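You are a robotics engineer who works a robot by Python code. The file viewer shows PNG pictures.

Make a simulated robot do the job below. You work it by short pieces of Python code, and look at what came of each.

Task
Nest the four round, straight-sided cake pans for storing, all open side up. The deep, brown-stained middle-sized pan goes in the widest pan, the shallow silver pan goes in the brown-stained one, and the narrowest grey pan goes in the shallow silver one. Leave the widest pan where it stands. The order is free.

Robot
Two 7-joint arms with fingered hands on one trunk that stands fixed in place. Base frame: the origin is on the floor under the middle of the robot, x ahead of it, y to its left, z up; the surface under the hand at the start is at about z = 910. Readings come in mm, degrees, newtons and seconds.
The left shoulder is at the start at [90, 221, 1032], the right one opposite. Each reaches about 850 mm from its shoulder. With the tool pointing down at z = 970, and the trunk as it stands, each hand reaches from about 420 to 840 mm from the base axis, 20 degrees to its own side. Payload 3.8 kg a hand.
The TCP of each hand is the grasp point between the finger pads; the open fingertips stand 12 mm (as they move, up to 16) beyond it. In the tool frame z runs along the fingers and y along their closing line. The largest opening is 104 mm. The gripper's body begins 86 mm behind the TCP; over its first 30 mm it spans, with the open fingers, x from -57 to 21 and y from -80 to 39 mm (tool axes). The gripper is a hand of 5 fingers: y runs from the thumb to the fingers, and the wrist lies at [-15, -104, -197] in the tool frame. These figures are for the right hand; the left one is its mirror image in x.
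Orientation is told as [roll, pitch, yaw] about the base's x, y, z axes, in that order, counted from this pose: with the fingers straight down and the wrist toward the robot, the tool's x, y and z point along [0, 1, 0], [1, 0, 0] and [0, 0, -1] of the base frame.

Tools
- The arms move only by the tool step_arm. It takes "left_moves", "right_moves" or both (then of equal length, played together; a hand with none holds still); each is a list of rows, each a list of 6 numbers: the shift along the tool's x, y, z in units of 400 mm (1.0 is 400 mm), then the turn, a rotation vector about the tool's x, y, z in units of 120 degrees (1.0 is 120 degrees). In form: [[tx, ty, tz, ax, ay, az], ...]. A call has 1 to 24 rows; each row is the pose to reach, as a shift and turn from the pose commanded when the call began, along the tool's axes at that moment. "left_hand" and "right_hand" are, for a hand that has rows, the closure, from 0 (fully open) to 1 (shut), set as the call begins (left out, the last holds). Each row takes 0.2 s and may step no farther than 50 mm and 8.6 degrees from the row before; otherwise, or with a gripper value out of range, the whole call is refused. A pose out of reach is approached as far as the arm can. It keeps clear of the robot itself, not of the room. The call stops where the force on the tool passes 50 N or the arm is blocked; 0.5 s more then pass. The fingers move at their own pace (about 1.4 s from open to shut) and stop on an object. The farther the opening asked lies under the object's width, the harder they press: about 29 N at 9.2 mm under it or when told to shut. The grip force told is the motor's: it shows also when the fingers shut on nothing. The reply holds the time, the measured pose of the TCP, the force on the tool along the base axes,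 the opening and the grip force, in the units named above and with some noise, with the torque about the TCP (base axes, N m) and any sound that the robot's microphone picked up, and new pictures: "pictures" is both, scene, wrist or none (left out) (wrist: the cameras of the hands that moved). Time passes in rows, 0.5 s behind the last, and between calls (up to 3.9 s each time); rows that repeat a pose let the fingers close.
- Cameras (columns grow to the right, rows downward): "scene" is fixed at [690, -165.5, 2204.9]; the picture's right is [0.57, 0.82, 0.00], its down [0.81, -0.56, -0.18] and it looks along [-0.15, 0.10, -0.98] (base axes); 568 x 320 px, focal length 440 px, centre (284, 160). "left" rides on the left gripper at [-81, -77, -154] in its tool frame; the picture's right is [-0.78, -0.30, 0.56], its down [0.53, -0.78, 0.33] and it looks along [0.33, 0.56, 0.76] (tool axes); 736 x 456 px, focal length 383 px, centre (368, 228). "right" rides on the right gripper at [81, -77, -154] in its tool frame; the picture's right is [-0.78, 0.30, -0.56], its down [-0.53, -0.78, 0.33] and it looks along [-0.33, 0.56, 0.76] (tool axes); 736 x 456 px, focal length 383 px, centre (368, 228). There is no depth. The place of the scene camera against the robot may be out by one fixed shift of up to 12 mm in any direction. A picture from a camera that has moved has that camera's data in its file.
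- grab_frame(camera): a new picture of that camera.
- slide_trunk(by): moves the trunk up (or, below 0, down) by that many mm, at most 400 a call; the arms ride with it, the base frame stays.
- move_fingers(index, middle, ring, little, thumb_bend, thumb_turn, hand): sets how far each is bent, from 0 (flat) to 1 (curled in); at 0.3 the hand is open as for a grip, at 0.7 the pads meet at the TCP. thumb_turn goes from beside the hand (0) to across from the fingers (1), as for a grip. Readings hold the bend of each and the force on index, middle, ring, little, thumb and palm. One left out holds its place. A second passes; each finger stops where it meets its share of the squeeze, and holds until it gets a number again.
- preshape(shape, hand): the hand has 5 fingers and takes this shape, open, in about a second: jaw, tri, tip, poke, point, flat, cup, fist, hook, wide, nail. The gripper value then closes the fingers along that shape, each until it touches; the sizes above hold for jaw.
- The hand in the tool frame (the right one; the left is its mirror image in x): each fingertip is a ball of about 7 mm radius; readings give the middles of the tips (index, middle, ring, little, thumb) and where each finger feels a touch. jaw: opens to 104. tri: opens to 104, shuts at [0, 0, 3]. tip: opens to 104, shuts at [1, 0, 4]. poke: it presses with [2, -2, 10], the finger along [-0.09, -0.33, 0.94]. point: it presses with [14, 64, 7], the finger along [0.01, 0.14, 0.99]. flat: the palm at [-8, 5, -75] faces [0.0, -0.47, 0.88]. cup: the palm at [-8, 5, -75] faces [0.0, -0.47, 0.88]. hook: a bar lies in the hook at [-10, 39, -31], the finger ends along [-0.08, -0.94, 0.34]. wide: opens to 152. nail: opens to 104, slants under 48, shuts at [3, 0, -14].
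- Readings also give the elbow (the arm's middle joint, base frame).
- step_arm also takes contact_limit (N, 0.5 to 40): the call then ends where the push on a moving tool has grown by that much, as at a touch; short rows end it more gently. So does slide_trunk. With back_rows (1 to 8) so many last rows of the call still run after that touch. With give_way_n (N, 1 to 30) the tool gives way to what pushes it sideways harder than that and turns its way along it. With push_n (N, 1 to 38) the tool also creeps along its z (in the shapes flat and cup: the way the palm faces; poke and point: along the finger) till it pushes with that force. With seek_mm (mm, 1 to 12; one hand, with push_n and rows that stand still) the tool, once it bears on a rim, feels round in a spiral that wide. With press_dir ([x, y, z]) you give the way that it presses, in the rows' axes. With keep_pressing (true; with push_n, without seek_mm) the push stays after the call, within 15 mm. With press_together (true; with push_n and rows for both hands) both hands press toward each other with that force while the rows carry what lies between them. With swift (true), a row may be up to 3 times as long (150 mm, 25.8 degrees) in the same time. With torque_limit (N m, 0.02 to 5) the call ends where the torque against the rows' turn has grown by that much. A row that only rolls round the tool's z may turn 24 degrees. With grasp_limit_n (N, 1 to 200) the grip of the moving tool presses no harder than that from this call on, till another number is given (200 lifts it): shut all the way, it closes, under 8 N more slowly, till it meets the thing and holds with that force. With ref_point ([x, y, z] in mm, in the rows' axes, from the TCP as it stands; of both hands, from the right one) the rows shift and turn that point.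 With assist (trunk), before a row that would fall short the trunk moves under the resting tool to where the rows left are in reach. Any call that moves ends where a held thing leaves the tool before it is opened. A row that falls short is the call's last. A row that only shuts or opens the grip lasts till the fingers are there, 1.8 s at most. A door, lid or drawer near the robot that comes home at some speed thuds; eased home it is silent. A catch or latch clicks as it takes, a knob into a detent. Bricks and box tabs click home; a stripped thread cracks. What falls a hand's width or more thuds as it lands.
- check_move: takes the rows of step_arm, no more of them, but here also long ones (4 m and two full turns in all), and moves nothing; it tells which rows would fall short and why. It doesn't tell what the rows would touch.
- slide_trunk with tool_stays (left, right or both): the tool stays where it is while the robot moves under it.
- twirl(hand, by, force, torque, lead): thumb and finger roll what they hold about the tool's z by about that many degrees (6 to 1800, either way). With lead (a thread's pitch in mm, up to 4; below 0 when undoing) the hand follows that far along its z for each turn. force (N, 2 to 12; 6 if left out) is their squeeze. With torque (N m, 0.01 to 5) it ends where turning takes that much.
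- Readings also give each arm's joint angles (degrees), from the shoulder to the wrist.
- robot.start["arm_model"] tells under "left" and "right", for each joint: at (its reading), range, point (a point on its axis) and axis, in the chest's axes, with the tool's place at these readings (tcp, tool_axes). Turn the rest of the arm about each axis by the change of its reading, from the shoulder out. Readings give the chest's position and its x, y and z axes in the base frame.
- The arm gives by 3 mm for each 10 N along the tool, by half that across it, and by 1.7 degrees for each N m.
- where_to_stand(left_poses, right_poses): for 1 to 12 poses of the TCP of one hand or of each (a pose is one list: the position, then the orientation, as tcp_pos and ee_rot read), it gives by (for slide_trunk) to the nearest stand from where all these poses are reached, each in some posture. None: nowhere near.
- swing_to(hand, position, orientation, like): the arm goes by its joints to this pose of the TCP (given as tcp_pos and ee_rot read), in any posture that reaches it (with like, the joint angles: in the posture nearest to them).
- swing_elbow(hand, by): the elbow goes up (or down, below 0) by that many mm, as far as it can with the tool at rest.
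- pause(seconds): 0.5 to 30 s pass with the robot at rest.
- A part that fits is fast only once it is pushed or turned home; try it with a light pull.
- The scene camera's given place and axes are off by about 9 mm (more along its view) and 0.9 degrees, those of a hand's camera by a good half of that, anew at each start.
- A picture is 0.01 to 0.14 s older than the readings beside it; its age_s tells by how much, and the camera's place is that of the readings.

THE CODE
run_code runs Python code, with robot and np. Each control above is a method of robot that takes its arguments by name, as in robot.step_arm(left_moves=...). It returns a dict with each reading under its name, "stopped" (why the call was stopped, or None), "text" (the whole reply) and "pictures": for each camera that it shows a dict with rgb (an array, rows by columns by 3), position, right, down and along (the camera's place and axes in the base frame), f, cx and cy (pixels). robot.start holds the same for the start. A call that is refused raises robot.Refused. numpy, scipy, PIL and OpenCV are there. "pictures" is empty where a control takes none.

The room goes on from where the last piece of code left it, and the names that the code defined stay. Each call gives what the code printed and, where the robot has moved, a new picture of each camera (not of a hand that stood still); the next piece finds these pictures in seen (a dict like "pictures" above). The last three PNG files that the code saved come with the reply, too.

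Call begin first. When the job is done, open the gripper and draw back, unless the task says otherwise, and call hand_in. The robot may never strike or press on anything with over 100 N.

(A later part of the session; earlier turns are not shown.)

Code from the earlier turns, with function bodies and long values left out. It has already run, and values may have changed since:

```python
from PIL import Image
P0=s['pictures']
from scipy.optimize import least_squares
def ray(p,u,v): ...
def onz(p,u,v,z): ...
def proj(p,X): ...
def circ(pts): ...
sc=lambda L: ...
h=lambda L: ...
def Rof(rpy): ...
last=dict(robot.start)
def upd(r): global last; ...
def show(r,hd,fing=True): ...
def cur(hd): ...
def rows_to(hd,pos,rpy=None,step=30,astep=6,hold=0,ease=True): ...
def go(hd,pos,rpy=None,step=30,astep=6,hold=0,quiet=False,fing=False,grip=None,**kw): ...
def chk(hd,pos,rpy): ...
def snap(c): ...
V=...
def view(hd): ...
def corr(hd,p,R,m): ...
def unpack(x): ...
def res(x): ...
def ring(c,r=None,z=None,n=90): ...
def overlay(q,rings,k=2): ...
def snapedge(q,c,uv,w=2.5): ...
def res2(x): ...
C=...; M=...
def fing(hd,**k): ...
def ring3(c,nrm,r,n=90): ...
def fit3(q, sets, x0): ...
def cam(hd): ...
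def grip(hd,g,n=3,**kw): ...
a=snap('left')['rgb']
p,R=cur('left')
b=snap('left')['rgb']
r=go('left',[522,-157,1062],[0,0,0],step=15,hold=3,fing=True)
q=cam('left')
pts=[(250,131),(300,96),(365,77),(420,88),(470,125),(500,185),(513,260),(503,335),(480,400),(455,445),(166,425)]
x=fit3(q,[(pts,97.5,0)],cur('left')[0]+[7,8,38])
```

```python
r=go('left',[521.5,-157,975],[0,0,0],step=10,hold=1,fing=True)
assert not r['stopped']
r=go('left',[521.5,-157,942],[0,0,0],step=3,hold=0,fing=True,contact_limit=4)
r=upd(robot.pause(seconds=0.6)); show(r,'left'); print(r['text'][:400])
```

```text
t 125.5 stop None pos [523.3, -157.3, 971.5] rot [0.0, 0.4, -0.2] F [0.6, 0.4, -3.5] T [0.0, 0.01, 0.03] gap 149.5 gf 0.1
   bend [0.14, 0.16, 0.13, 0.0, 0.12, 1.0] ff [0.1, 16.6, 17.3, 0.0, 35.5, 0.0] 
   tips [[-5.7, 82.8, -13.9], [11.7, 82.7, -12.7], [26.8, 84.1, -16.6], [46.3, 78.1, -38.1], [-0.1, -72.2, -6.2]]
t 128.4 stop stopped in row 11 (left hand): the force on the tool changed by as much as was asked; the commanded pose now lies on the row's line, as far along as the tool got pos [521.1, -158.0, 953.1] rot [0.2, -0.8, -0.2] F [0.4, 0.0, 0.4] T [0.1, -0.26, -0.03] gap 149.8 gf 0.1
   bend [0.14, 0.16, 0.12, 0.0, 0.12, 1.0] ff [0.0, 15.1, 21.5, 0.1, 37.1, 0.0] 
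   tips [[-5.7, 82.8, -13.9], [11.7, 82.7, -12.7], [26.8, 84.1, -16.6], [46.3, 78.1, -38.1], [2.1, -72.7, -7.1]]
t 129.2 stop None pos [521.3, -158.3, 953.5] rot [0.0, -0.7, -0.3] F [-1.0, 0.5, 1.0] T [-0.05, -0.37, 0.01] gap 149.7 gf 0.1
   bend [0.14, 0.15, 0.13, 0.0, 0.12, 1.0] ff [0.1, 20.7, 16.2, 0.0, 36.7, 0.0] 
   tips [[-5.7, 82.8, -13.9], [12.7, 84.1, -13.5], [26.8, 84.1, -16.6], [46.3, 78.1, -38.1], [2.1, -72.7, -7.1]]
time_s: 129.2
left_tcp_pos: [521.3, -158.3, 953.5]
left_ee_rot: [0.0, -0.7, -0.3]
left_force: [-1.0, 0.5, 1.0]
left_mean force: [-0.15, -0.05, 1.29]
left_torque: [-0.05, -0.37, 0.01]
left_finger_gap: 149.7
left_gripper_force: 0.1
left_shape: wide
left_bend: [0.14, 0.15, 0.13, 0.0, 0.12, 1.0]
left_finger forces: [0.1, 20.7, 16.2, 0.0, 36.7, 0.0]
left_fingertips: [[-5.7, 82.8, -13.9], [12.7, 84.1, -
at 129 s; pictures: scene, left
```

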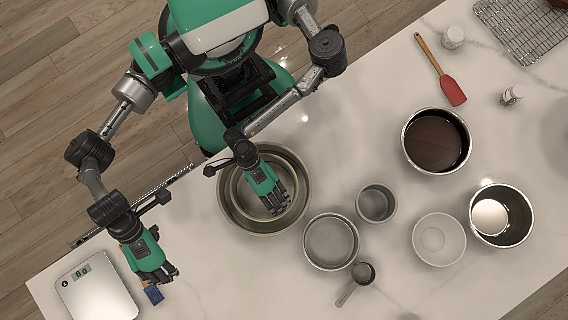

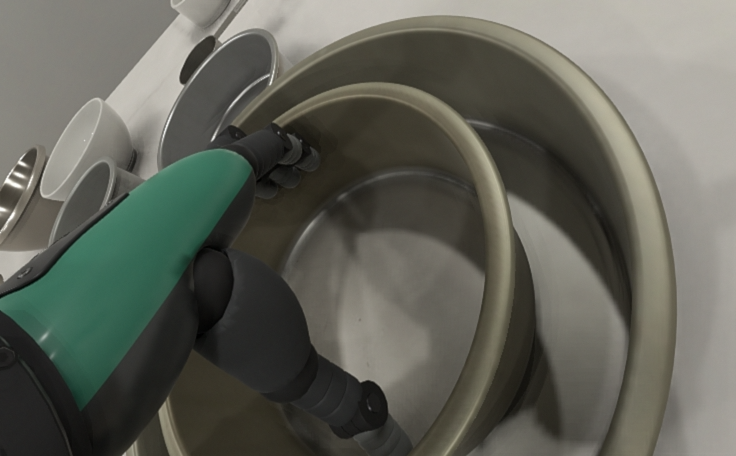

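```python
r=go('left',[521.3,-158,951],[0,-2.0,0],step=1,astep=0.5,hold=3,fing=True,contact_limit=6)
for g in (0.06,0.12,0.3): r=grip('left',g)
r=go('left',[523,-156,1030],[0,0,0],step=12,hold=1,fing=True)
r=go('left',[560,-90,1110],[0,0,-15],step=25,hold=2)
p=view('left'); q=corr('left',p,cur('left')[1],M['left'])
cb=np.array([529.5,-150,987,97.5])
overlay(q,[ring(C['wide']),ring(cb),ring(C['silver'])]).save('a.png')
```

```text
t 133.3 stop None pos [520.5, -156.4, 952.2] rot [-0.1, -1.5, 0.2] F [0.2, -0.9, 4.5] T [0.0, -0.19, 0.01] gap 149.8 gf 0.1
   bend [0.14, 0.16, 0.13, 0.0, 0.1, 1.0] ff [0.0, 19.0, 20.9, 0.1, 38.3, 0.0] 
   tips [[-5.7, 82.8, -13.9], [11.1, 82.8, -13.2], [26.7, 82.9, -17.0], [46.3, 78.1, -38.1], [2.2, -71.7, -8.3]]
grip 0.06
t 134.7 stop stopped in row 3 (left hand): the held thing left the tool; the commanded pose is now the measured one pos [520.2, -154.9, 949.1] rot [-0.1, -1.2, 0.1] F [-0.7, -0.1, -0.4] T [0.02, 0.02, 0.01] gap 141.7 gf 16.5
   bend [0.23, 0.2, 0.16, 0.04, 0.01, 1.0] ff [0.0, 0.0, 0.0, 0.0, 0.0, 0.0] 
   tips [[-5.9, 72.0, -7.0], [11.5, 75.8, -7.8], [27.9, 79.5, -13.1], [44.3, 74.1, -33.7], [-0.3, -66.5, -4.0]]
[]
grip 0.12
t 136.1 stop None pos [520.2, -154.8, 949.2] rot [-0.1, -1.2, 0.1] F [-0.5, -0.2, 0.7] T [0.01, -0.02, 0.01] gap 133.2 gf 0.0
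   bend [0.22, 0.22, 0.2, 0.12, 0.0, 1.0] ff [0.0, 0.1, 0.0, 0.0, 0.0, 0.1] 
   tips [[-5.8, 72.7, -7.1], [10.9, 73.9, -5.1], [28.1, 73.4, -9.2], [42.8, 70.1, -29.4], [-0.4, -74.4, -6.6]]
[]
grip 0.3
t 137.4 stop None pos [520.3, -154.8, 949.2] rot [-0.1, -1.2, 0.1] F [0.4, 0.6, -0.7] T [-0.01, 0.02, -0.02] gap 105.7 gf 0.0
   bend [0.29, 0.29, 0.29, 0.28, 0.27, 0.97] ff [0.1, 0.1, 0.0, 0.0, 0.1, 0.0] 
   tips [[-5.9, 60.1, 1.5], [11.8, 60.1, 3.5], [28.2, 60.7, -0.3], [42.2, 57.9, -19.6], [0.3, -60.4, 1.9]]
[]
t 139.7 stop None pos [523.3, -156.8, 1029.3] rot [0.1, 0.0, 0.1] F [0.1, 0.7, 0.4] T [-0.06, 0.0, 0.02] gap 105.8 gf 0.1
   bend [0.29, 0.29, 0.29, 0.29, 0.28, 0.97] ff [0.0, 0.0, 0.0, 0.1, 0.1, 0.0] 
   tips [[-5.9, 60.1, 1.5], [11.8, 60.1, 3.5], [28.2, 60.7, -0.3], [42.2, 57.9, -19.6], [0.3, -60.4, 1.9]]
t 141.7 stop None pos [561.0, -89.5, 1112.1] rot [0.2, 0.0, -15.0] F [0.1, 0.7, 0.2] T [0.01, -0.02, 0.04] gap 105.8 gf 0.1
at 142 s; pictures: scene, left, a.png
```

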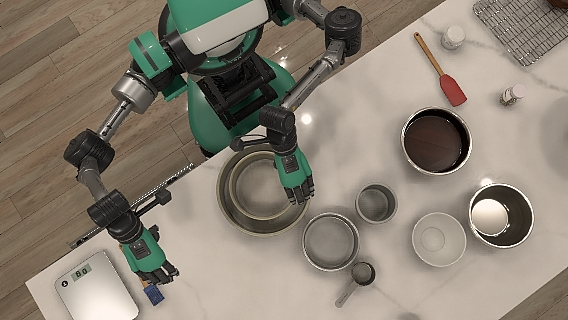

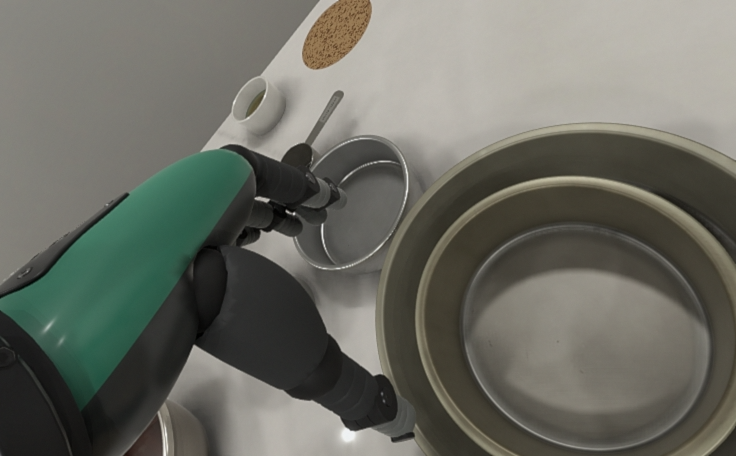

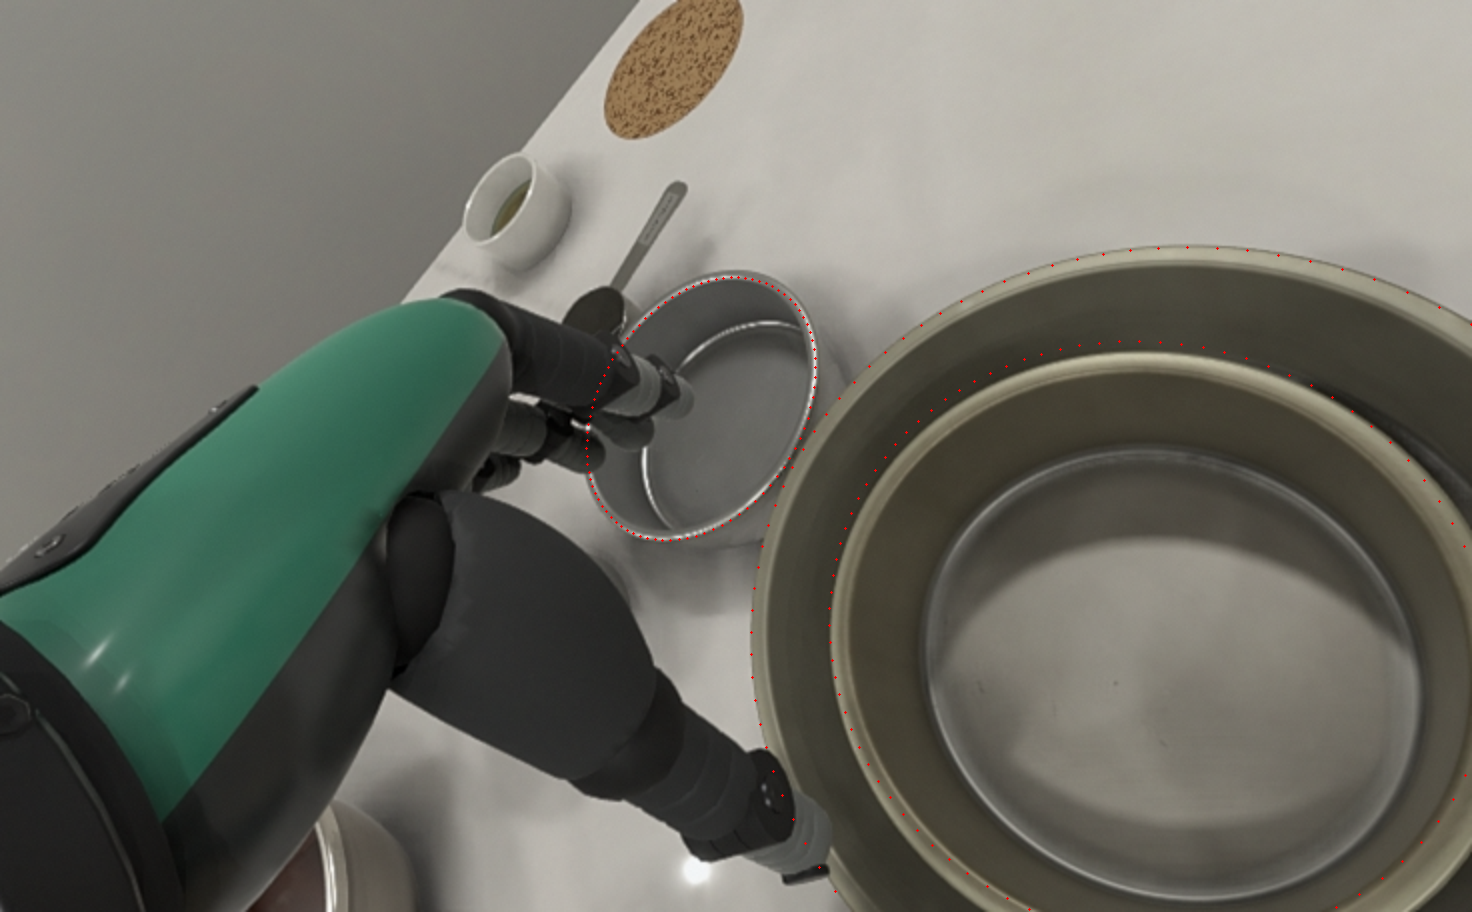

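```python
print('brown',circ([onz(q,u,v,987) for u,v in h([(1140,351),(1000,372),(890,455),(831,630),(870,790),(1020,908),(1300,385),(1420,460)])]))
print('cup',onz(P0['scene'],*sc([(817,917)])[0],950),'silver by scene',onz(P0['scene'],*sc([(655,759)])[0],960))
go('left',[560,230,1160],[0,0,-10],step=30,hold=1)
r=upd(robot.preshape(shape='wide',hand='right'))
chk('right',[756,-71,1030],[0,0,0])
go('right',[680,-140,1090],[0,0,0],step=30,hold=1,grip=0.42)
go('right',[756,-71,1020],[0,0,0],step=20,hold=2,fing=True)
p=view('right'); q=corr('right',p,cur('right')[1],M['right'])
overlay(q,[ring(np.array([759,-79,960,81.5])),ring(C['grey'])]).save('a.png')
print(last['right_joint angles'],last['right_elbow'])
```

```text
brown (np.float64(527.0837009440047), np.float64(-148.61144142251987), np.float64(98.27174893788948), np.float64(1.7254576899351879))
cup [890.32686572 -37.82111826 950.        ] silver by scene [768.66342275 -62.10002314 960.        ]
t 147.1 stop None pos [560.4, 228.8, 1158.0] rot [-0.5, 0.0, -10.4] F [-0.2, 0.0, 0.7] T [0.02, 0.01, 0.02] gap 105.8 gf 0.2
right [756, -71, 1030] [0, 0, 0] every row is in reach
right fingertips at the last pose, as now bent (base frame): [[837.0, -65.0, 1043.0], [837.0, -82.0, 1040.0], [835.0, -98.0, 1043.0], [829.0, -116.0, 1061.0], [673.0, -71.0, 1043.0]]
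t 151.6 stop None pos [681.4, -139.5, 1086.0] rot [0.2, 0.1, -0.1] F [-0.2, 1.2, -0.7] T [0.0, 0.01, -0.01] gap 87.2 gf 0.1
t 153.9 stop None pos [754.9, -71.5, 1021.8] rot [-0.2, -0.2, -0.1] F [0.3, 0.6, -0.5] T [0.0, -0.02, -0.03] gap 87.2 gf 0.1
   bend [0.37, 0.36, 0.36, 0.37, 0.36, 0.98] ff [0.0, 0.0, 0.0, 0.1, 0.1, 0.0] 
   tips [[5.9, 50.7, 4.9], [-10.5, 51.1, 4.4], [-27.4, 51.9, -0.1], [-42.8, 49.9, -15.1], [-0.4, -52.9, 3.0]]
[115.7, 6.6, -75.1, 38.2, -115.4, 76.7, -148.8] [365.5, -227.8, 1117.8]
at 154 s; pictures: scene, right, left, a.png
```

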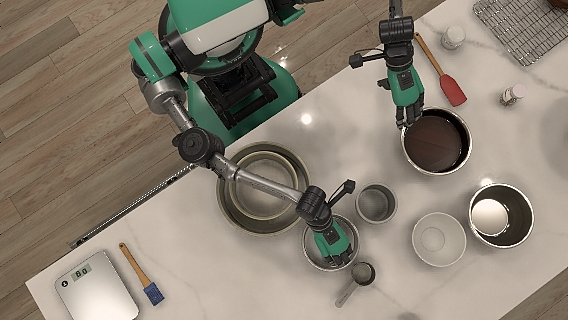

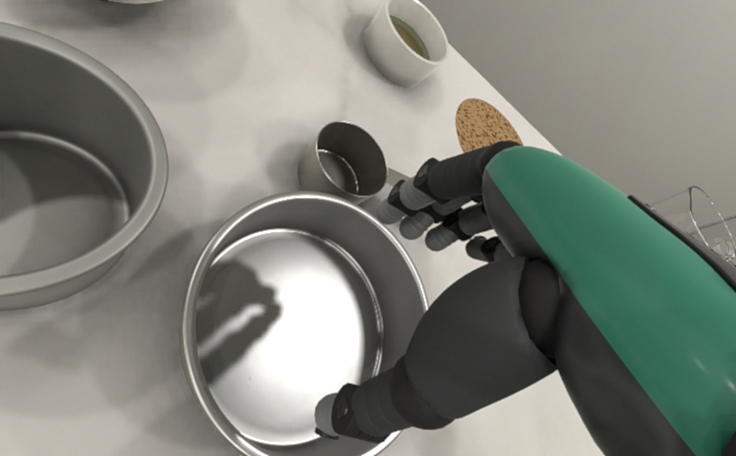

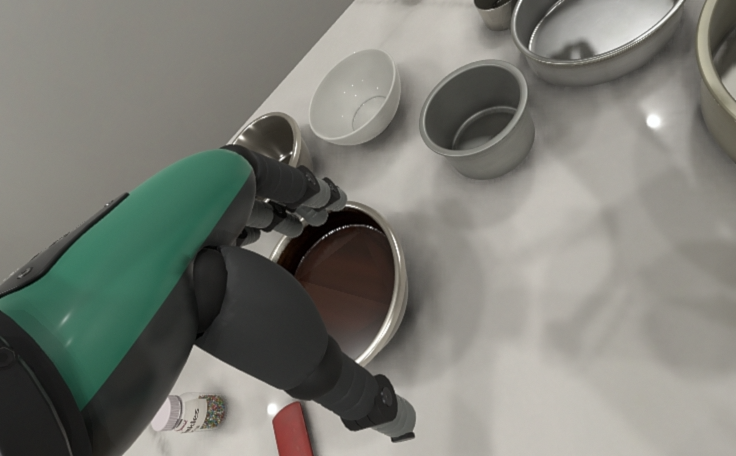

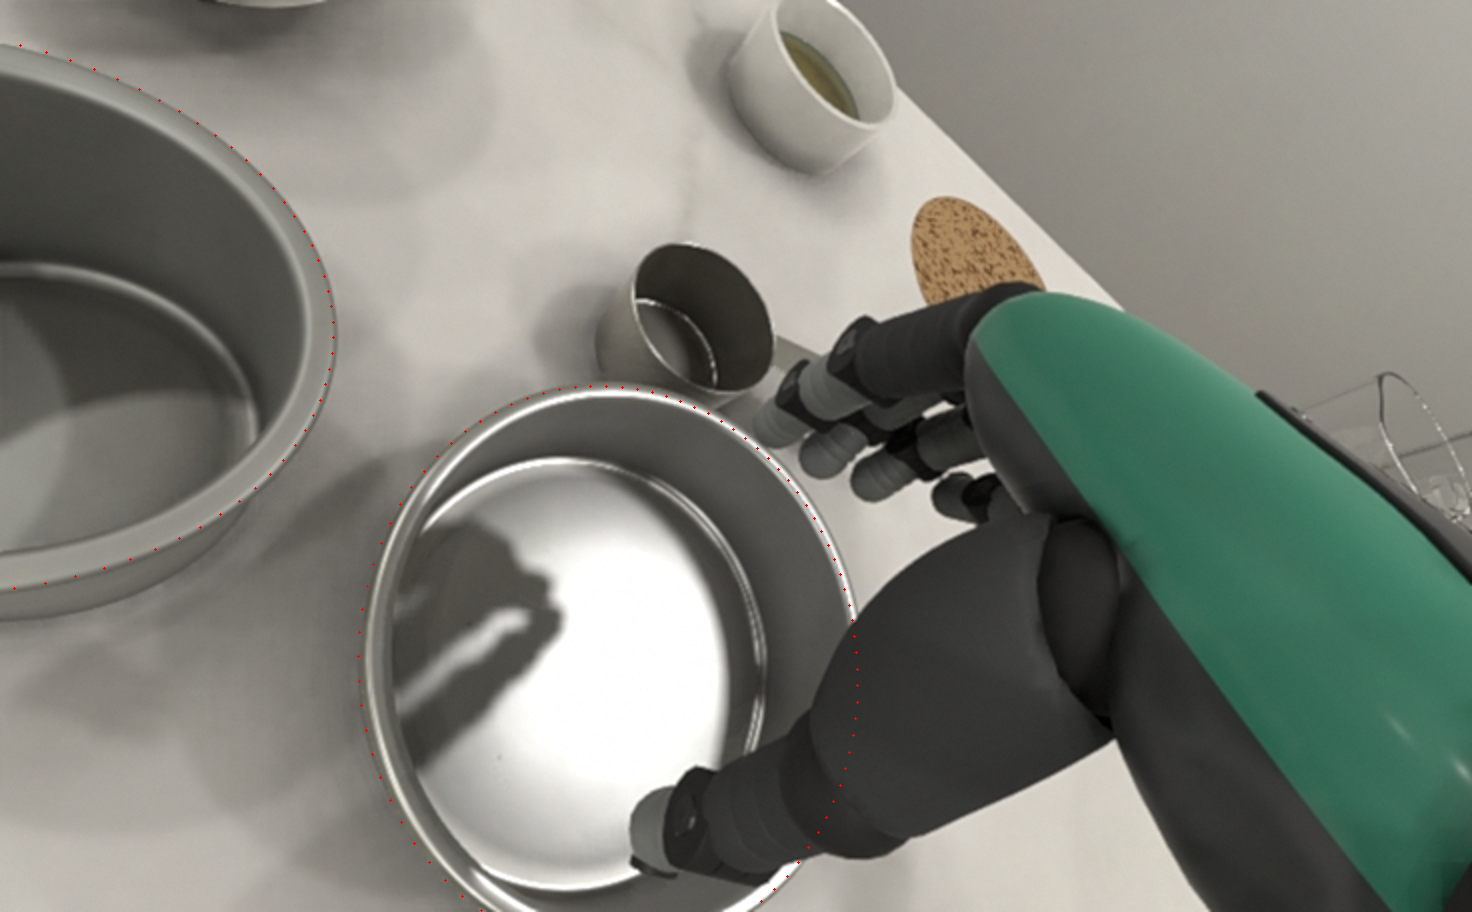

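```python
cs=circ([onz(q,u,v,960) for u,v in h([(610,381),(480,420),(390,530),(364,660),(400,810),(480,905),(740,422),(830,530),(857,610),(780,890)])]); print(cs)
go('right',[cs[0]-5,cs[1]+8,980],[0,0,0],step=12,hold=1)
r=go('right',[cs[0]-5,cs[1]+8,928],[0,0,0],step=6,hold=2,contact_limit=4,fing=True)
print(last['right_elbow'])
if not r['stopped']:
    for g in (0.33,0.28,0.24):
        r=grip('right',g)
        if r['right_finger forces'][4]>8: break
```

```text
(np.float64(761.1416819373204), np.float64(-80.62188832738138), np.float64(82.91793195113677), np.float64(0.41607079528651575))
t 155.7 stop None pos [756.7, -71.9, 981.0] rot [0.0, 0.1, 0.2] F [0.3, -0.1, 0.2] T [0.02, -0.01, -0.01] gap 87.2 gf 0.1
t 158.7 stop None pos [754.5, -74.1, 927.0] rot [0.0, 0.1, 0.1] F [0.1, -0.2, 0.7] T [0.01, 0.01, 0.02] gap 87.2 gf 0.1
   bend [0.37, 0.36, 0.36, 0.37, 0.36, 0.98] ff [0.0, 0.1, 0.0, 0.0, 0.1, 0.0] 
   tips [[5.9, 50.7, 4.9], [-10.5, 51.1, 4.4], [-27.4, 51.9, -0.1], [-42.8, 49.9, -15.1], [-0.4, -52.9, 3.0]]
[372.1, -256.7, 1068.2]
grip 0.33
t 159.9 stop None pos [754.5, -74.0, 927.0] rot [0.0, 0.1, 0.2] F [-0.5, 0.2, 0.3] T [0.01, -0.01, 0.0] gap 97.3 gf 0.1
   bend [0.31, 0.31, 0.31, 0.31, 0.34, 0.97] ff [0.0, 0.1, 0.1, 0.0, 0.0, 0.0] 
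   tips [[6.5, 57.8, 3.3], [-11.0, 57.8, 3.8], [-26.3, 58.3, -0.5], [-42.8, 56.4, -19.3], [1.0, -59.0, 2.1]]
[]
grip 0.28
t 162.1 stop None pos [754.7, -73.8, 926.8] rot [0.0, 0.2, 0.1] F [0.6, 0.1, -1.5] T [-0.01, 0.02, -0.02] gap 110.7 gf 0.1
   bend [0.29, 0.28, 0.28, 0.3, 0.37, 0.99] ff [0.0, 0.0, 0.0, 5.7, 5.5, 0.0] 
   tips [[5.5, 61.8, 1.3], [-11.0, 61.7, 2.8], [-27.2, 61.7, -2.3], [-43.4, 59.8, -23.2], [-0.1, -60.0, 1.3]]
['right_touch: [-, -, -, [-47.8, 63.8, -26.7], [2.7, -67.9, -0.8]]']
grip 0.24
t 163.8 stop None pos [754.9, -74.0, 927.3] rot [-0.1, 0.0, 0.1] F [0.6, -0.4, 0.0] T [0.0, -0.11, 0.0] gap 115.2 gf 0.1
   bend [0.28, 0.28, 0.26, 0.27, 0.17, 0.99] ff [0.0, 2.5, 0.1, 3.5, 6.5, 0.0] 
   tips [[5.2, 63.4, 0.2], [-10.9, 62.7, 1.4], [-27.0, 65.1, -3.5], [-41.6, 59.7, -21.3], [-2.3, -58.9, 0.5]]
['right_touch: [-, [-11.8, 76.0, -14.4], -, [-45.7, 66.2, -17.7], [2.7, -68.0, -1.7]]']
at 164 s; pictures: scene, right
```

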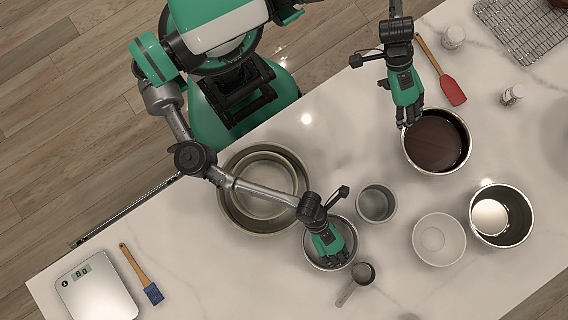

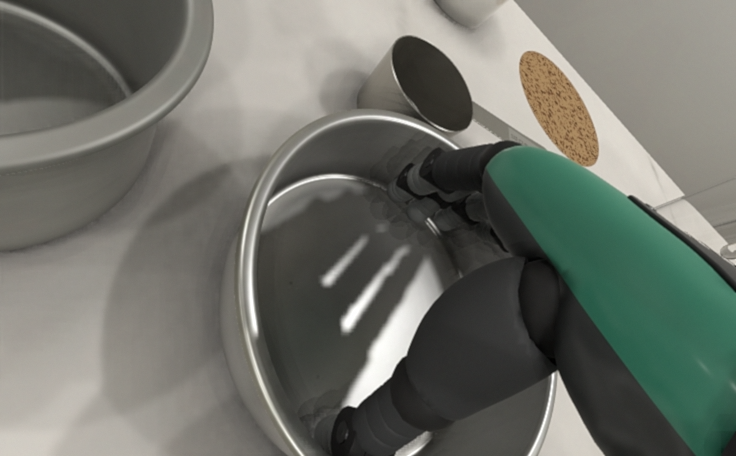

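```python
for g in (0.21,0.18,0.15):
    r=grip('right',g)
    if r['right_finger forces'][4]>17: break
a=snap('right')['rgb']
if r['right_finger forces'][4]>12:
    p,R=cur('right')
    r=go('right',p+[0,0,20],[0,0,0],step=4,hold=4,fing=True); print(r.get('right_mean force'))
b=snap('right')['rgb']
Image.fromarray(np.hstack([a,b])).save('a.png')
```

```text
grip 0.21
t 165.6 stop None pos [755.8, -73.4, 927.4] rot [-0.3, -0.4, 0.2] F [0.6, 0.1, 0.7] T [-0.05, -0.19, 0.0] gap 123.1 gf 0.0
   bend [0.26, 0.28, 0.25, 0.24, 0.11, 1.0] ff [0.0, 5.7, 0.7, 4.5, 11.5, 0.0] 
   tips [[6.0, 67.1, -2.9], [-11.2, 63.1, 0.6], [-26.9, 67.4, -4.5], [-42.5, 62.1, -22.6], [-2.3, -58.9, 0.5]]
['right_touch: [-, [-10.6, 76.8, -15.0], [-32.1, 74.2, -5.7], [-46.2, 68.2, -19.7], [1.3, -67.8, -2.7]]']
grip 0.18
t 166.7 stop None pos [753.7, -73.0, 927.3] rot [-0.1, 0.1, 0.1] F [0.5, -0.2, 0.0] T [0.04, -0.05, -0.01] gap 119.6 gf 4.1
   bend [0.3, 0.27, 0.23, 0.21, 0.24, 0.99] ff [0.1, 0.1, 0.0, 2.4, 2.8, 0.0] 
   tips [[6.2, 62.3, -0.6], [-11.0, 65.6, -1.0], [-26.9, 69.5, -6.3], [-42.2, 65.5, -25.2], [-0.7, -53.9, 0.9]]
['right_touch: [-, -, -, [-45.7, 71.3, -22.0], [0.6, -65.0, -20.9]]']
grip 0.15
t 168.3 stop None pos [753.9, -73.1, 927.3] rot [-0.1, 0.0, 0.1] F [-0.6, -0.8, 0.4] T [0.02, 0.07, 0.01] gap 123.3 gf 6.6
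   bend [0.31, 0.27, 0.22, 0.18, 0.35, 1.0] ff [0.0, 0.0, 0.5, 3.6, 4.3, 0.0] 
   tips [[6.2, 63.2, -0.4], [-10.5, 66.1, -2.8], [-26.8, 72.0, -7.5], [-41.7, 66.4, -25.8], [-2.0, -50.7, 1.8]]
['right_touch: [-, -, [-32.1, 78.9, -9.0], [-45.5, 73.3, -23.3], [-1.3, -63.6, -19.7]]']
at 168 s; pictures: scene, right, a.png
```

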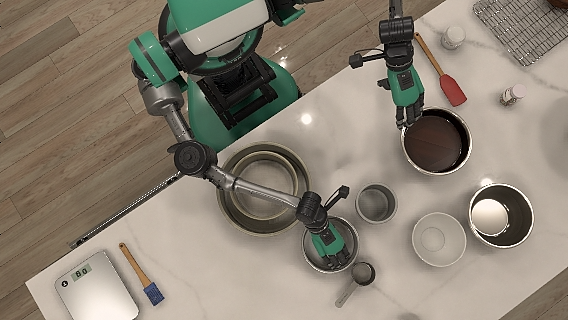

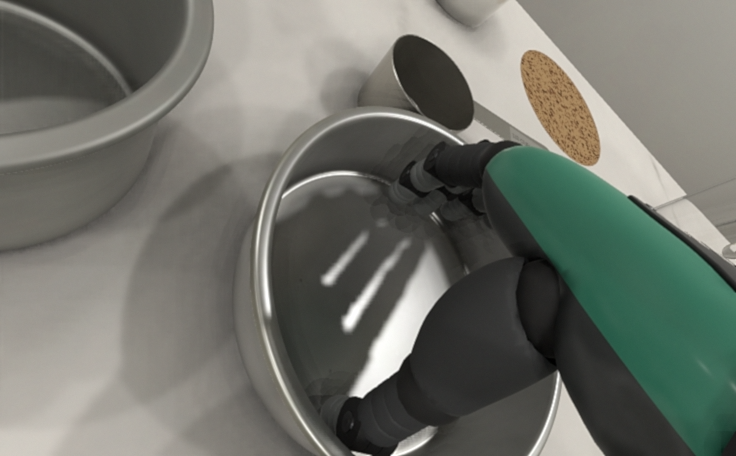

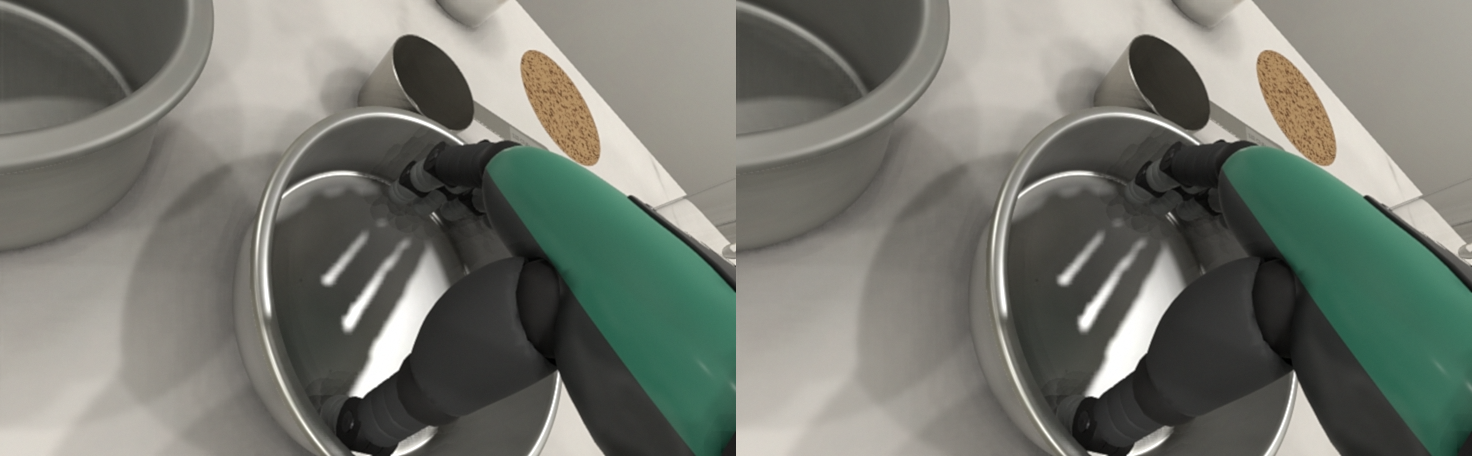

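```python
r=grip('right',0.4)
p,R=cur('right')
r=go('right',[756,-75,928],[0,0,0],hold=1)
r=grip('right',0.17,5)
for i in range(3):
    r=upd(robot.step_arm(right_moves=[[0]*6]*5)); show(r,'right')
```

```text
grip 0.4
t 169.3 stop stopped in row 1 (right hand): the held thing left the tool; the commanded pose is now the measured one pos [755.7, -73.0, 928.4] rot [-0.1, 0.0, 0.2] F [-0.4, -0.5, 2.0] T [0.01, -0.07, -0.03] gap 30.2 gf 29.3
   bend [0.51, 0.45, 0.34, 0.35, 0.69, 1.0] ff [1.6, 0.1, 0.0, 0.1, 0.0, 0.1] 
   tips [[5.9, 29.2, 6.1], [-11.5, 40.2, 3.7], [-27.4, 54.5, 0.3], [-42.9, 52.9, -17.0], [0.8, -8.7, 1.7]]
['right_touch: [[9.2, 32.5, 14.1], -, -, -, -]']
t 170.3 stop None pos [756.3, -74.2, 927.7] rot [-0.1, 0.1, 0.1] F [0.5, 0.7, -0.9] T [-0.02, -0.01, 0.01] gap 92.5 gf 0.0
grip 0.17
t 172.7 stop None pos [756.2, -74.4, 927.9] rot [-0.1, 0.3, 0.1] F [1.1, 0.5, 0.4] T [0.02, 0.13, -0.03] gap 122.3 gf 2.2
   bend [0.24, 0.27, 0.23, 0.21, 0.2, 0.99] ff [1.1, 2.4, 1.3, 4.3, 9.5, 0.1] 
   tips [[6.3, 69.6, -5.3], [-11.0, 65.2, -0.9], [-27.6, 70.2, -5.1], [-41.5, 64.3, -23.7], [-3.3, -55.8, 0.9]]
['right_touch: [[10.1, 76.1, -8.3], [-11.2, 79.9, -17.3], [-31.7, 76.0, -7.1], [-45.9, 70.9, -22.0], [-0.9, -65.3, -21.1]]']
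t 174.0 stop None pos [756.4, -74.5, 927.5] rot [-0.1, 0.2, 0.0] F [1.1, -0.6, 0.2] T [0.0, 0.05, 0.03] gap 124.3 gf 0.9
   bend [0.25, 0.27, 0.23, 0.21, 0.1, 1.0] ff [2.2, 3.7, 1.7, 4.7, 12.4, 0.1] 
   tips [[4.8, 68.5, -5.4], [-11.0, 65.2, -0.9], [-26.6, 69.1, -4.8], [-41.5, 64.3, -23.7], [-2.6, -56.8, 1.1]]
t 175.2 stop None pos [756.2, -74.4, 927.7] rot [-0.1, 0.3, 0.1] F [-0.3, 0.3, -0.5] T [0.02, 0.08, 0.03] gap 123.8 gf 0.8
   bend [0.25, 0.27, 0.23, 0.21, 0.12, 1.0] ff [2.5, 4.5, 1.1, 3.7, 11.9, 0.0] 
   tips [[5.1, 70.2, -5.3], [-11.0, 65.2, -0.9], [-26.6, 69.1, -4.8], [-41.5, 64.3, -23.7], [-2.6, -56.8, 1.1]]
t 176.3 stop None pos [756.3, -74.2, 927.4] rot [-0.1, 0.2, 0.0] F [-0.5, -0.6, 0.0] T [-0.02, 0.01, -0.04] gap 126.1 gf 0.5
   bend [0.25, 0.27, 0.23, 0.21, 0.1, 1.0] ff [3.3, 4.6, 1.2, 3.1, 11.6, 0.0] 
   tips [[5.1, 70.2, -5.3], [-11.0, 65.2, -0.9], [-26.6, 69.1, -4.8], [-41.5, 64.3, -23.7], [-1.6, -56.7, 0.6]]
at 176 s; pictures: scene
```

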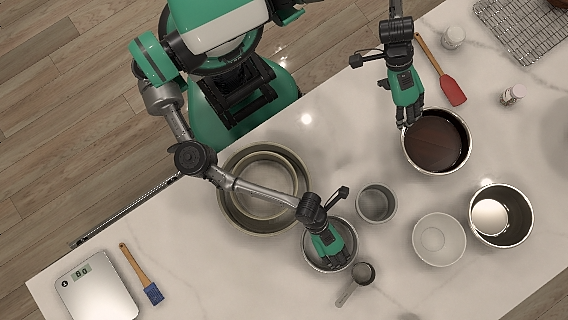

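```python
a=snap('right')['rgb']
p,R=cur('right')
r=go('right',p+[-2,0,20],[0,0,0],step=4,hold=5,fing=True); print(r.get('right_mean force'))
b=snap('right')['rgb']
Image.fromarray(np.hstack([a,b])).save('a.png')
```

```text
t 179.0 stop None pos [754.0, -75.5, 945.4] rot [-0.1, 0.2, 0.1] F [-0.6, 0.2, -1.8] T [0.02, 0.05, 0.0] gap 126.1 gf 0.5
   bend [0.25, 0.27, 0.23, 0.21, 0.1, 1.0] ff [3.3, 4.4, 1.2, 3.1, 11.5, 0.1] 
   tips [[5.1, 70.2, -5.3], [-11.0, 65.2, -0.9], [-26.6, 69.1, -4.8], [-41.5, 64.3, -23.7], [-1.6, -56.7, 0.6]]
[0.19, -0.22, -1.01]
at 179 s; pictures: scene, right, a.png
```

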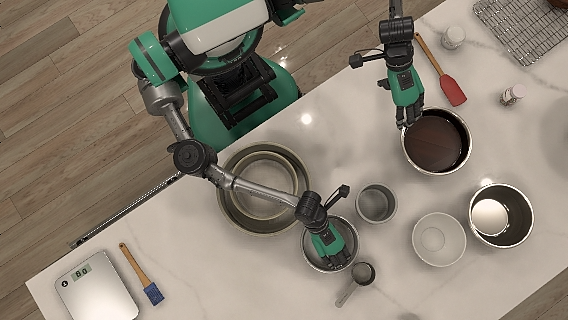

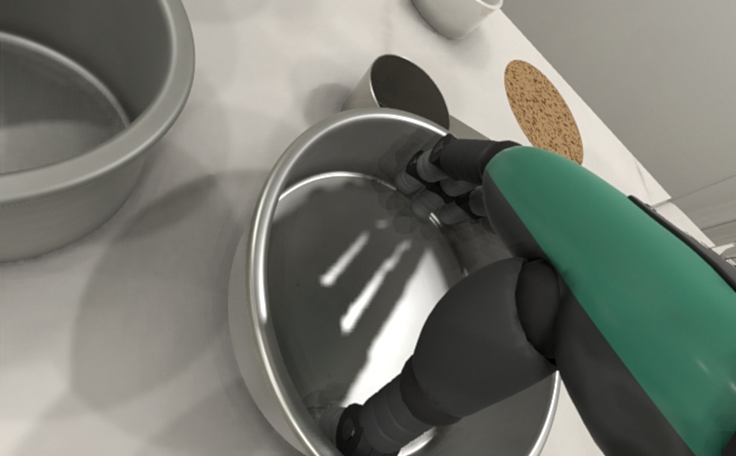

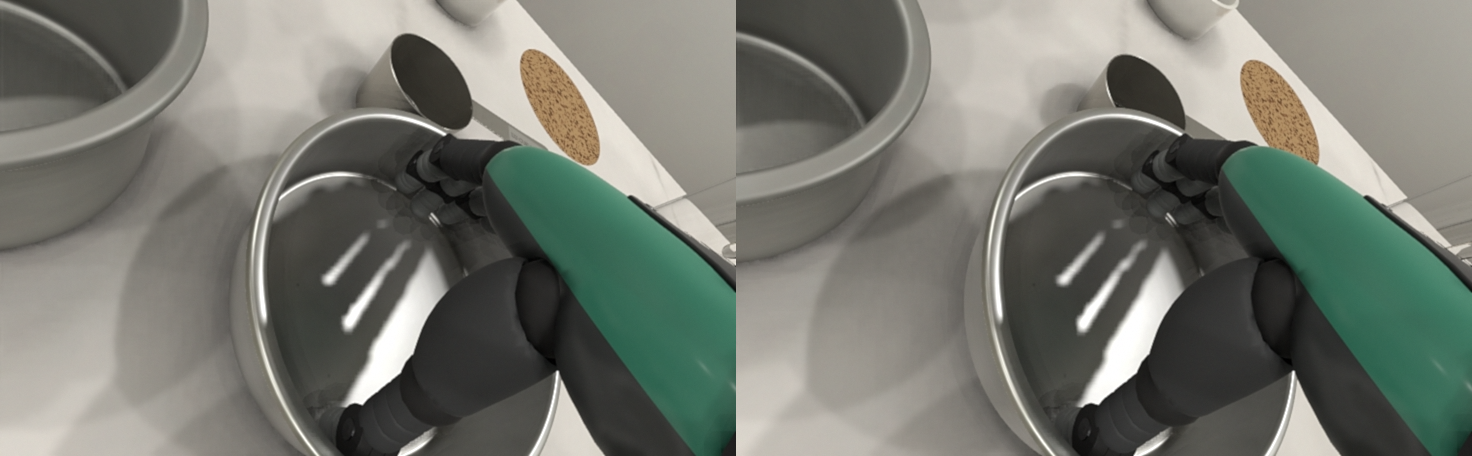

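```python
r=go('right',[752,-74,1030],[0,0,0],step=10,hold=1,fing=True)
assert not r['stopped'] and r['right_finger forces'][4]>7 and r['right_tcp_pos'][2]>1022
r=go('right',[520,-141,1040],[0,0,0],step=13,hold=3,fing=True)
print(last['right_elbow'],last['right_joint angles'])
q=cam('right')
pts=[(380,108),(330,116),(290,143),(262,192),(247,260),(252,320),(275,390),(305,445),(430,122),(559,385),(548,440)]
x=fit3(q,[(pts,83,0)],cur('right')[0]+[7,-8,33])
print(x[:3]-cur('right')[0])
overlay(q,[ring3(x[:3],np.r_[x[3:],1],83),ring(np.array([527,-148.5,987,97.8])),ring(C['wide'])]).save('a.png')
```

```text
t 181.6 stop None pos [750.9, -75.1, 1029.9] rot [0.1, -0.6, -0.3] F [0.0, -0.3, -1.0] T [0.03, 0.0, 0.0] gap 126.1 gf 0.4
   bend [0.25, 0.27, 0.23, 0.21, 0.1, 1.0] ff [3.2, 4.4, 1.3, 3.1, 11.4, 0.1] 
   tips [[5.1, 70.2, -5.3], [-11.0, 65.2, -0.9], [-26.6, 69.1, -4.8], [-41.5, 64.3, -23.7], [-1.6, -56.7, 0.6]]
t 186.4 stop None pos [518.8, -141.1, 1042.6] rot [0.2, 0.1, 0.1] F [0.9, 0.5, -1.4] T [0.01, 0.0, -0.01] gap 126.1 gf 0.1
   bend [0.25, 0.27, 0.23, 0.21, 0.1, 1.0] ff [3.0, 4.1, 1.5, 3.2, 11.2, 0.0] 
   tips [[6.3, 70.2, -4.6], [-11.0, 65.2, -0.9], [-26.6, 69.1, -4.8], [-41.5, 64.3, -23.7], [-1.6, -56.7, 0.6]]
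[285.7, -426.5, 1100.6] [115.0, 49.7, -68.7, 114.4, -105.1, 97.1, -119.4]
centre [ 525.9 -152.4 1074.1] tilt deg (normal toward x,y) [ 0.4 -0.9] rms 0.28
[  7.11621892 -11.28807824  31.51812166]
at 186 s; pictures: scene, right, a.png
```

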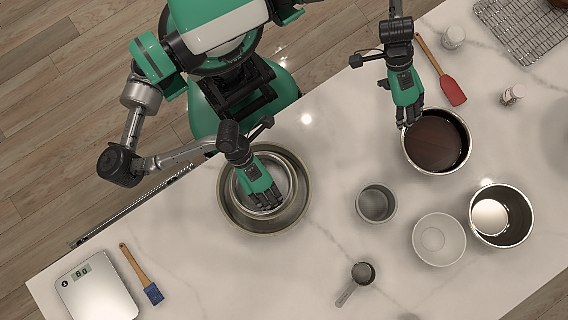

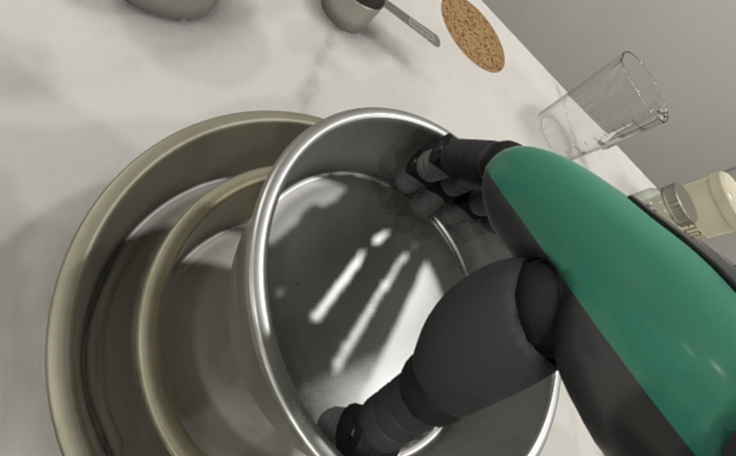

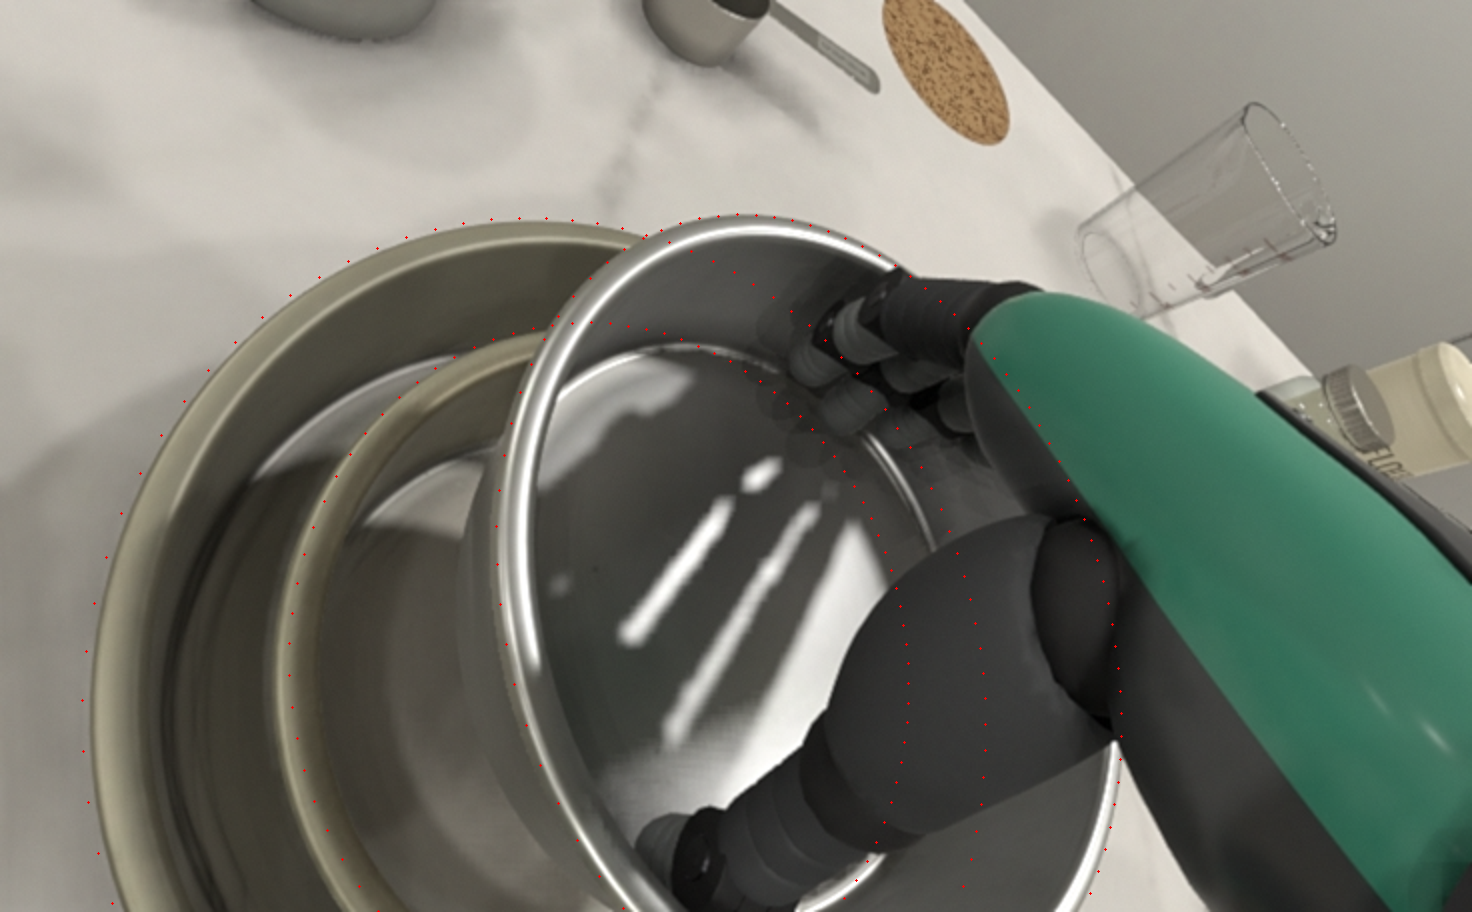

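```python
def fit2(q,pts,r,z,x0):
    X=np.array([onz(q,u,v,z) for u,v in pts])[:,:2]
    s=least_squares(lambda c:np.linalg.norm(X-c,axis=1)-r,x0,loss='soft_l1'); print('fit',z,np.round(s.x,1),np.round(s.fun,1)); return s.x
bp=h([(540,332),(460,355),(380,412),(320,500),(284,600),(277,690),(287,780),(315,855),(348,908)])
wp=h([(530,222),(420,237),(300,295),(200,395),(125,530),(93,680),(98,810),(122,905),(630,234)])
for z in (984,987,990):
    fit2(q,bp,97.8,z,[527,-148]); fit2(q,wp,135.5,z,[527,-148])
ql=corr('left',V[-2][1],V[-2][3],M['left']); print(V[-2][0])
for z in (984,987,990): fit2(ql,h([(1140,351),(1000,374),(890,460),(831,630),(870,790),(1020,908),(1300,385),(1420,458)]),97.8,z,[527,-148])
```

```text
fit 984 [ 524.3 -147.1] [ 0.4  0.5  0.1 -0.9 -0.5 -0.4  0.3  0.5  0.5]
fit 984 [ 530.6 -150.9] [-0.   0.3  0.1 -0.6 -0.2 -0.   0.2  0.4  0.2]
fit 987 [ 523.5 -147.5] [-0.   0.5  0.3 -0.6 -0.3 -0.3  0.3  0.3  0.1]
fit 987 [ 529.2 -152. ] [-0.2  0.5  0.5 -0.2  0.  -0.1 -0.1 -0.2 -0.5]
fit 990 [ 522.6 -147.9] [-0.5  0.4  0.4 -0.3 -0.1 -0.2  0.3  0.1 -0.2]
fit 990 [ 527.9 -153.1] [-0.4  0.6  0.8  0.2  0.2 -0.1 -0.3 -0.7 -1.3]
left
fit 984 [ 528.5 -148.9] [-1.2  0.7 -0.3  0.4  4.4 -0.3  0.5  4. ]
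fit 987 [ 526.7 -148.8] [-1.5  0.7 -0.2 -0.1  3.3 -2.  -0.3  2.7]
fit 990 [ 524.7 -148.5] [-1.6  0.9 -0.1 -0.5  2.  -3.9 -1.   1.5]
at 186 s; pictures: none, as the robot has not moved
```

```python
r=go('right',[517,-136.3,1015],[0,0,0],step=8,hold=2)
r=go('right',[517,-136.3,966],[0,0,0],step=5,hold=2,contact_limit=3,fing=True)
q=cam('right')
x=fit3(q,[(pts,83,0)],cur('right')[0]+[7,-8,33])
overlay(q,[ring3(x[:3],np.r_[x[3:],1],83),ring(np.array([524,-147.5,987,97.8])),ring(np.array([524,-147.5,987,90]))]).save('a.png')
```

```text
t 188.1 stop None pos [518.2, -136.0, 1014.0] rot [0.2, 0.1, 0.1] F [-0.4, -0.3, -1.8] T [0.01, 0.02, 0.0] gap 126.1 gf 0.3
t 191.1 stop None pos [516.8, -136.3, 967.1] rot [-0.1, -0.2, 0.1] F [0.3, -0.2, -1.2] T [-0.01, 0.02, -0.01] gap 126.1 gf 1.1
   bend [0.25, 0.27, 0.23, 0.21, 0.1, 1.0] ff [3.0, 4.1, 1.3, 3.4, 11.3, 0.1] 
   tips [[6.3, 70.2, -4.6], [-11.0, 65.2, -0.9], [-26.6, 69.1, -4.8], [-41.5, 64.3, -23.7], [-1.6, -56.7, 0.6]]
centre [ 523.1 -147.   999. ] tilt deg (normal toward x,y) [ 0.2 -0.7] rms 0.28
at 191 s; pictures: scene, right, a.png
```

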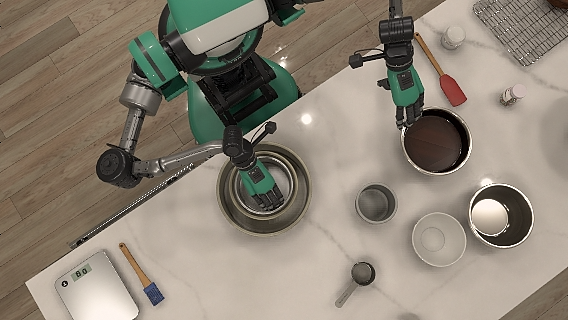

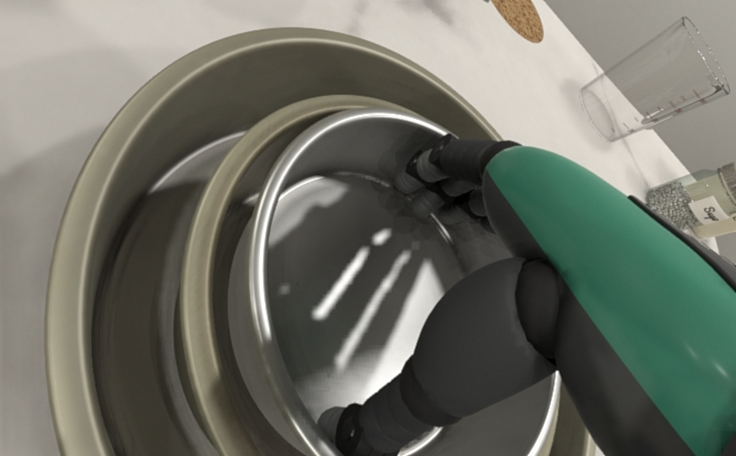

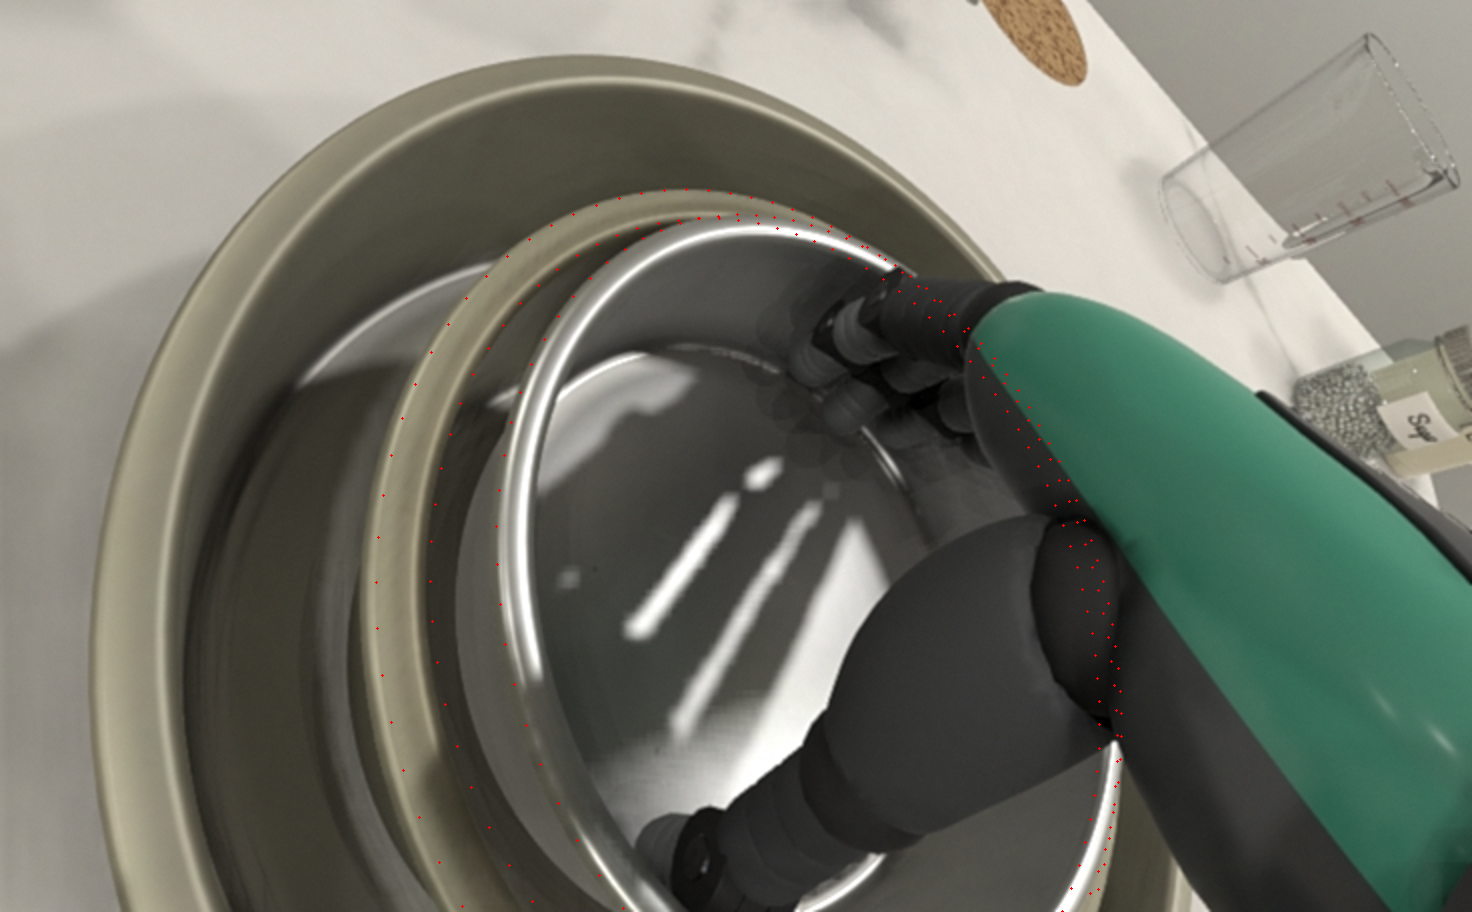

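```python
r=go('right',[516.5,-135.3,924],[0,0,0],step=3,hold=0,contact_limit=3,fing=True)
r=upd(robot.pause(seconds=0.6)); show(r,'right'); print(r.get('right_mean force'))
```

```text
t 194.5 stop stopped in row 14 (right hand): the force on the tool changed by as much as was asked; the commanded pose now lies on the row's line, as far along as the tool got pos [517.1, -135.2, 935.4] rot [-0.1, -0.1, 0.1] F [0.9, 0.0, -1.4] T [0.03, -0.01, 0.01] gap 126.1 gf 0.1
   bend [0.25, 0.27, 0.24, 0.21, 0.09, 1.0] ff [3.3, 4.0, 1.5, 3.4, 11.9, 0.1] 
   tips [[5.3, 67.8, -4.9], [-11.0, 65.2, -0.9], [-26.6, 69.1, -4.8], [-41.5, 64.3, -23.7], [-1.6, -56.7, 0.6]]
t 195.1 stop None pos [516.5, -136.6, 936.7] rot [-0.1, -0.2, 0.1] F [-0.8, 0.3, -0.3] T [0.0, -0.01, -0.02] gap 126.1 gf 0.3
   bend [0.25, 0.27, 0.24, 0.21, 0.09, 1.0] ff [3.3, 4.0, 1.5, 3.5, 11.9, 0.0] 
   tips [[5.3, 67.8, -4.9], [-11.0, 65.2, -0.9], [-26.6, 69.1, -4.8], [-41.5, 64.3, -23.7], [-1.6, -56.7, 0.6]]
[0.23, 0.09, -1.33]
at 195 s; pictures: scene, right
```

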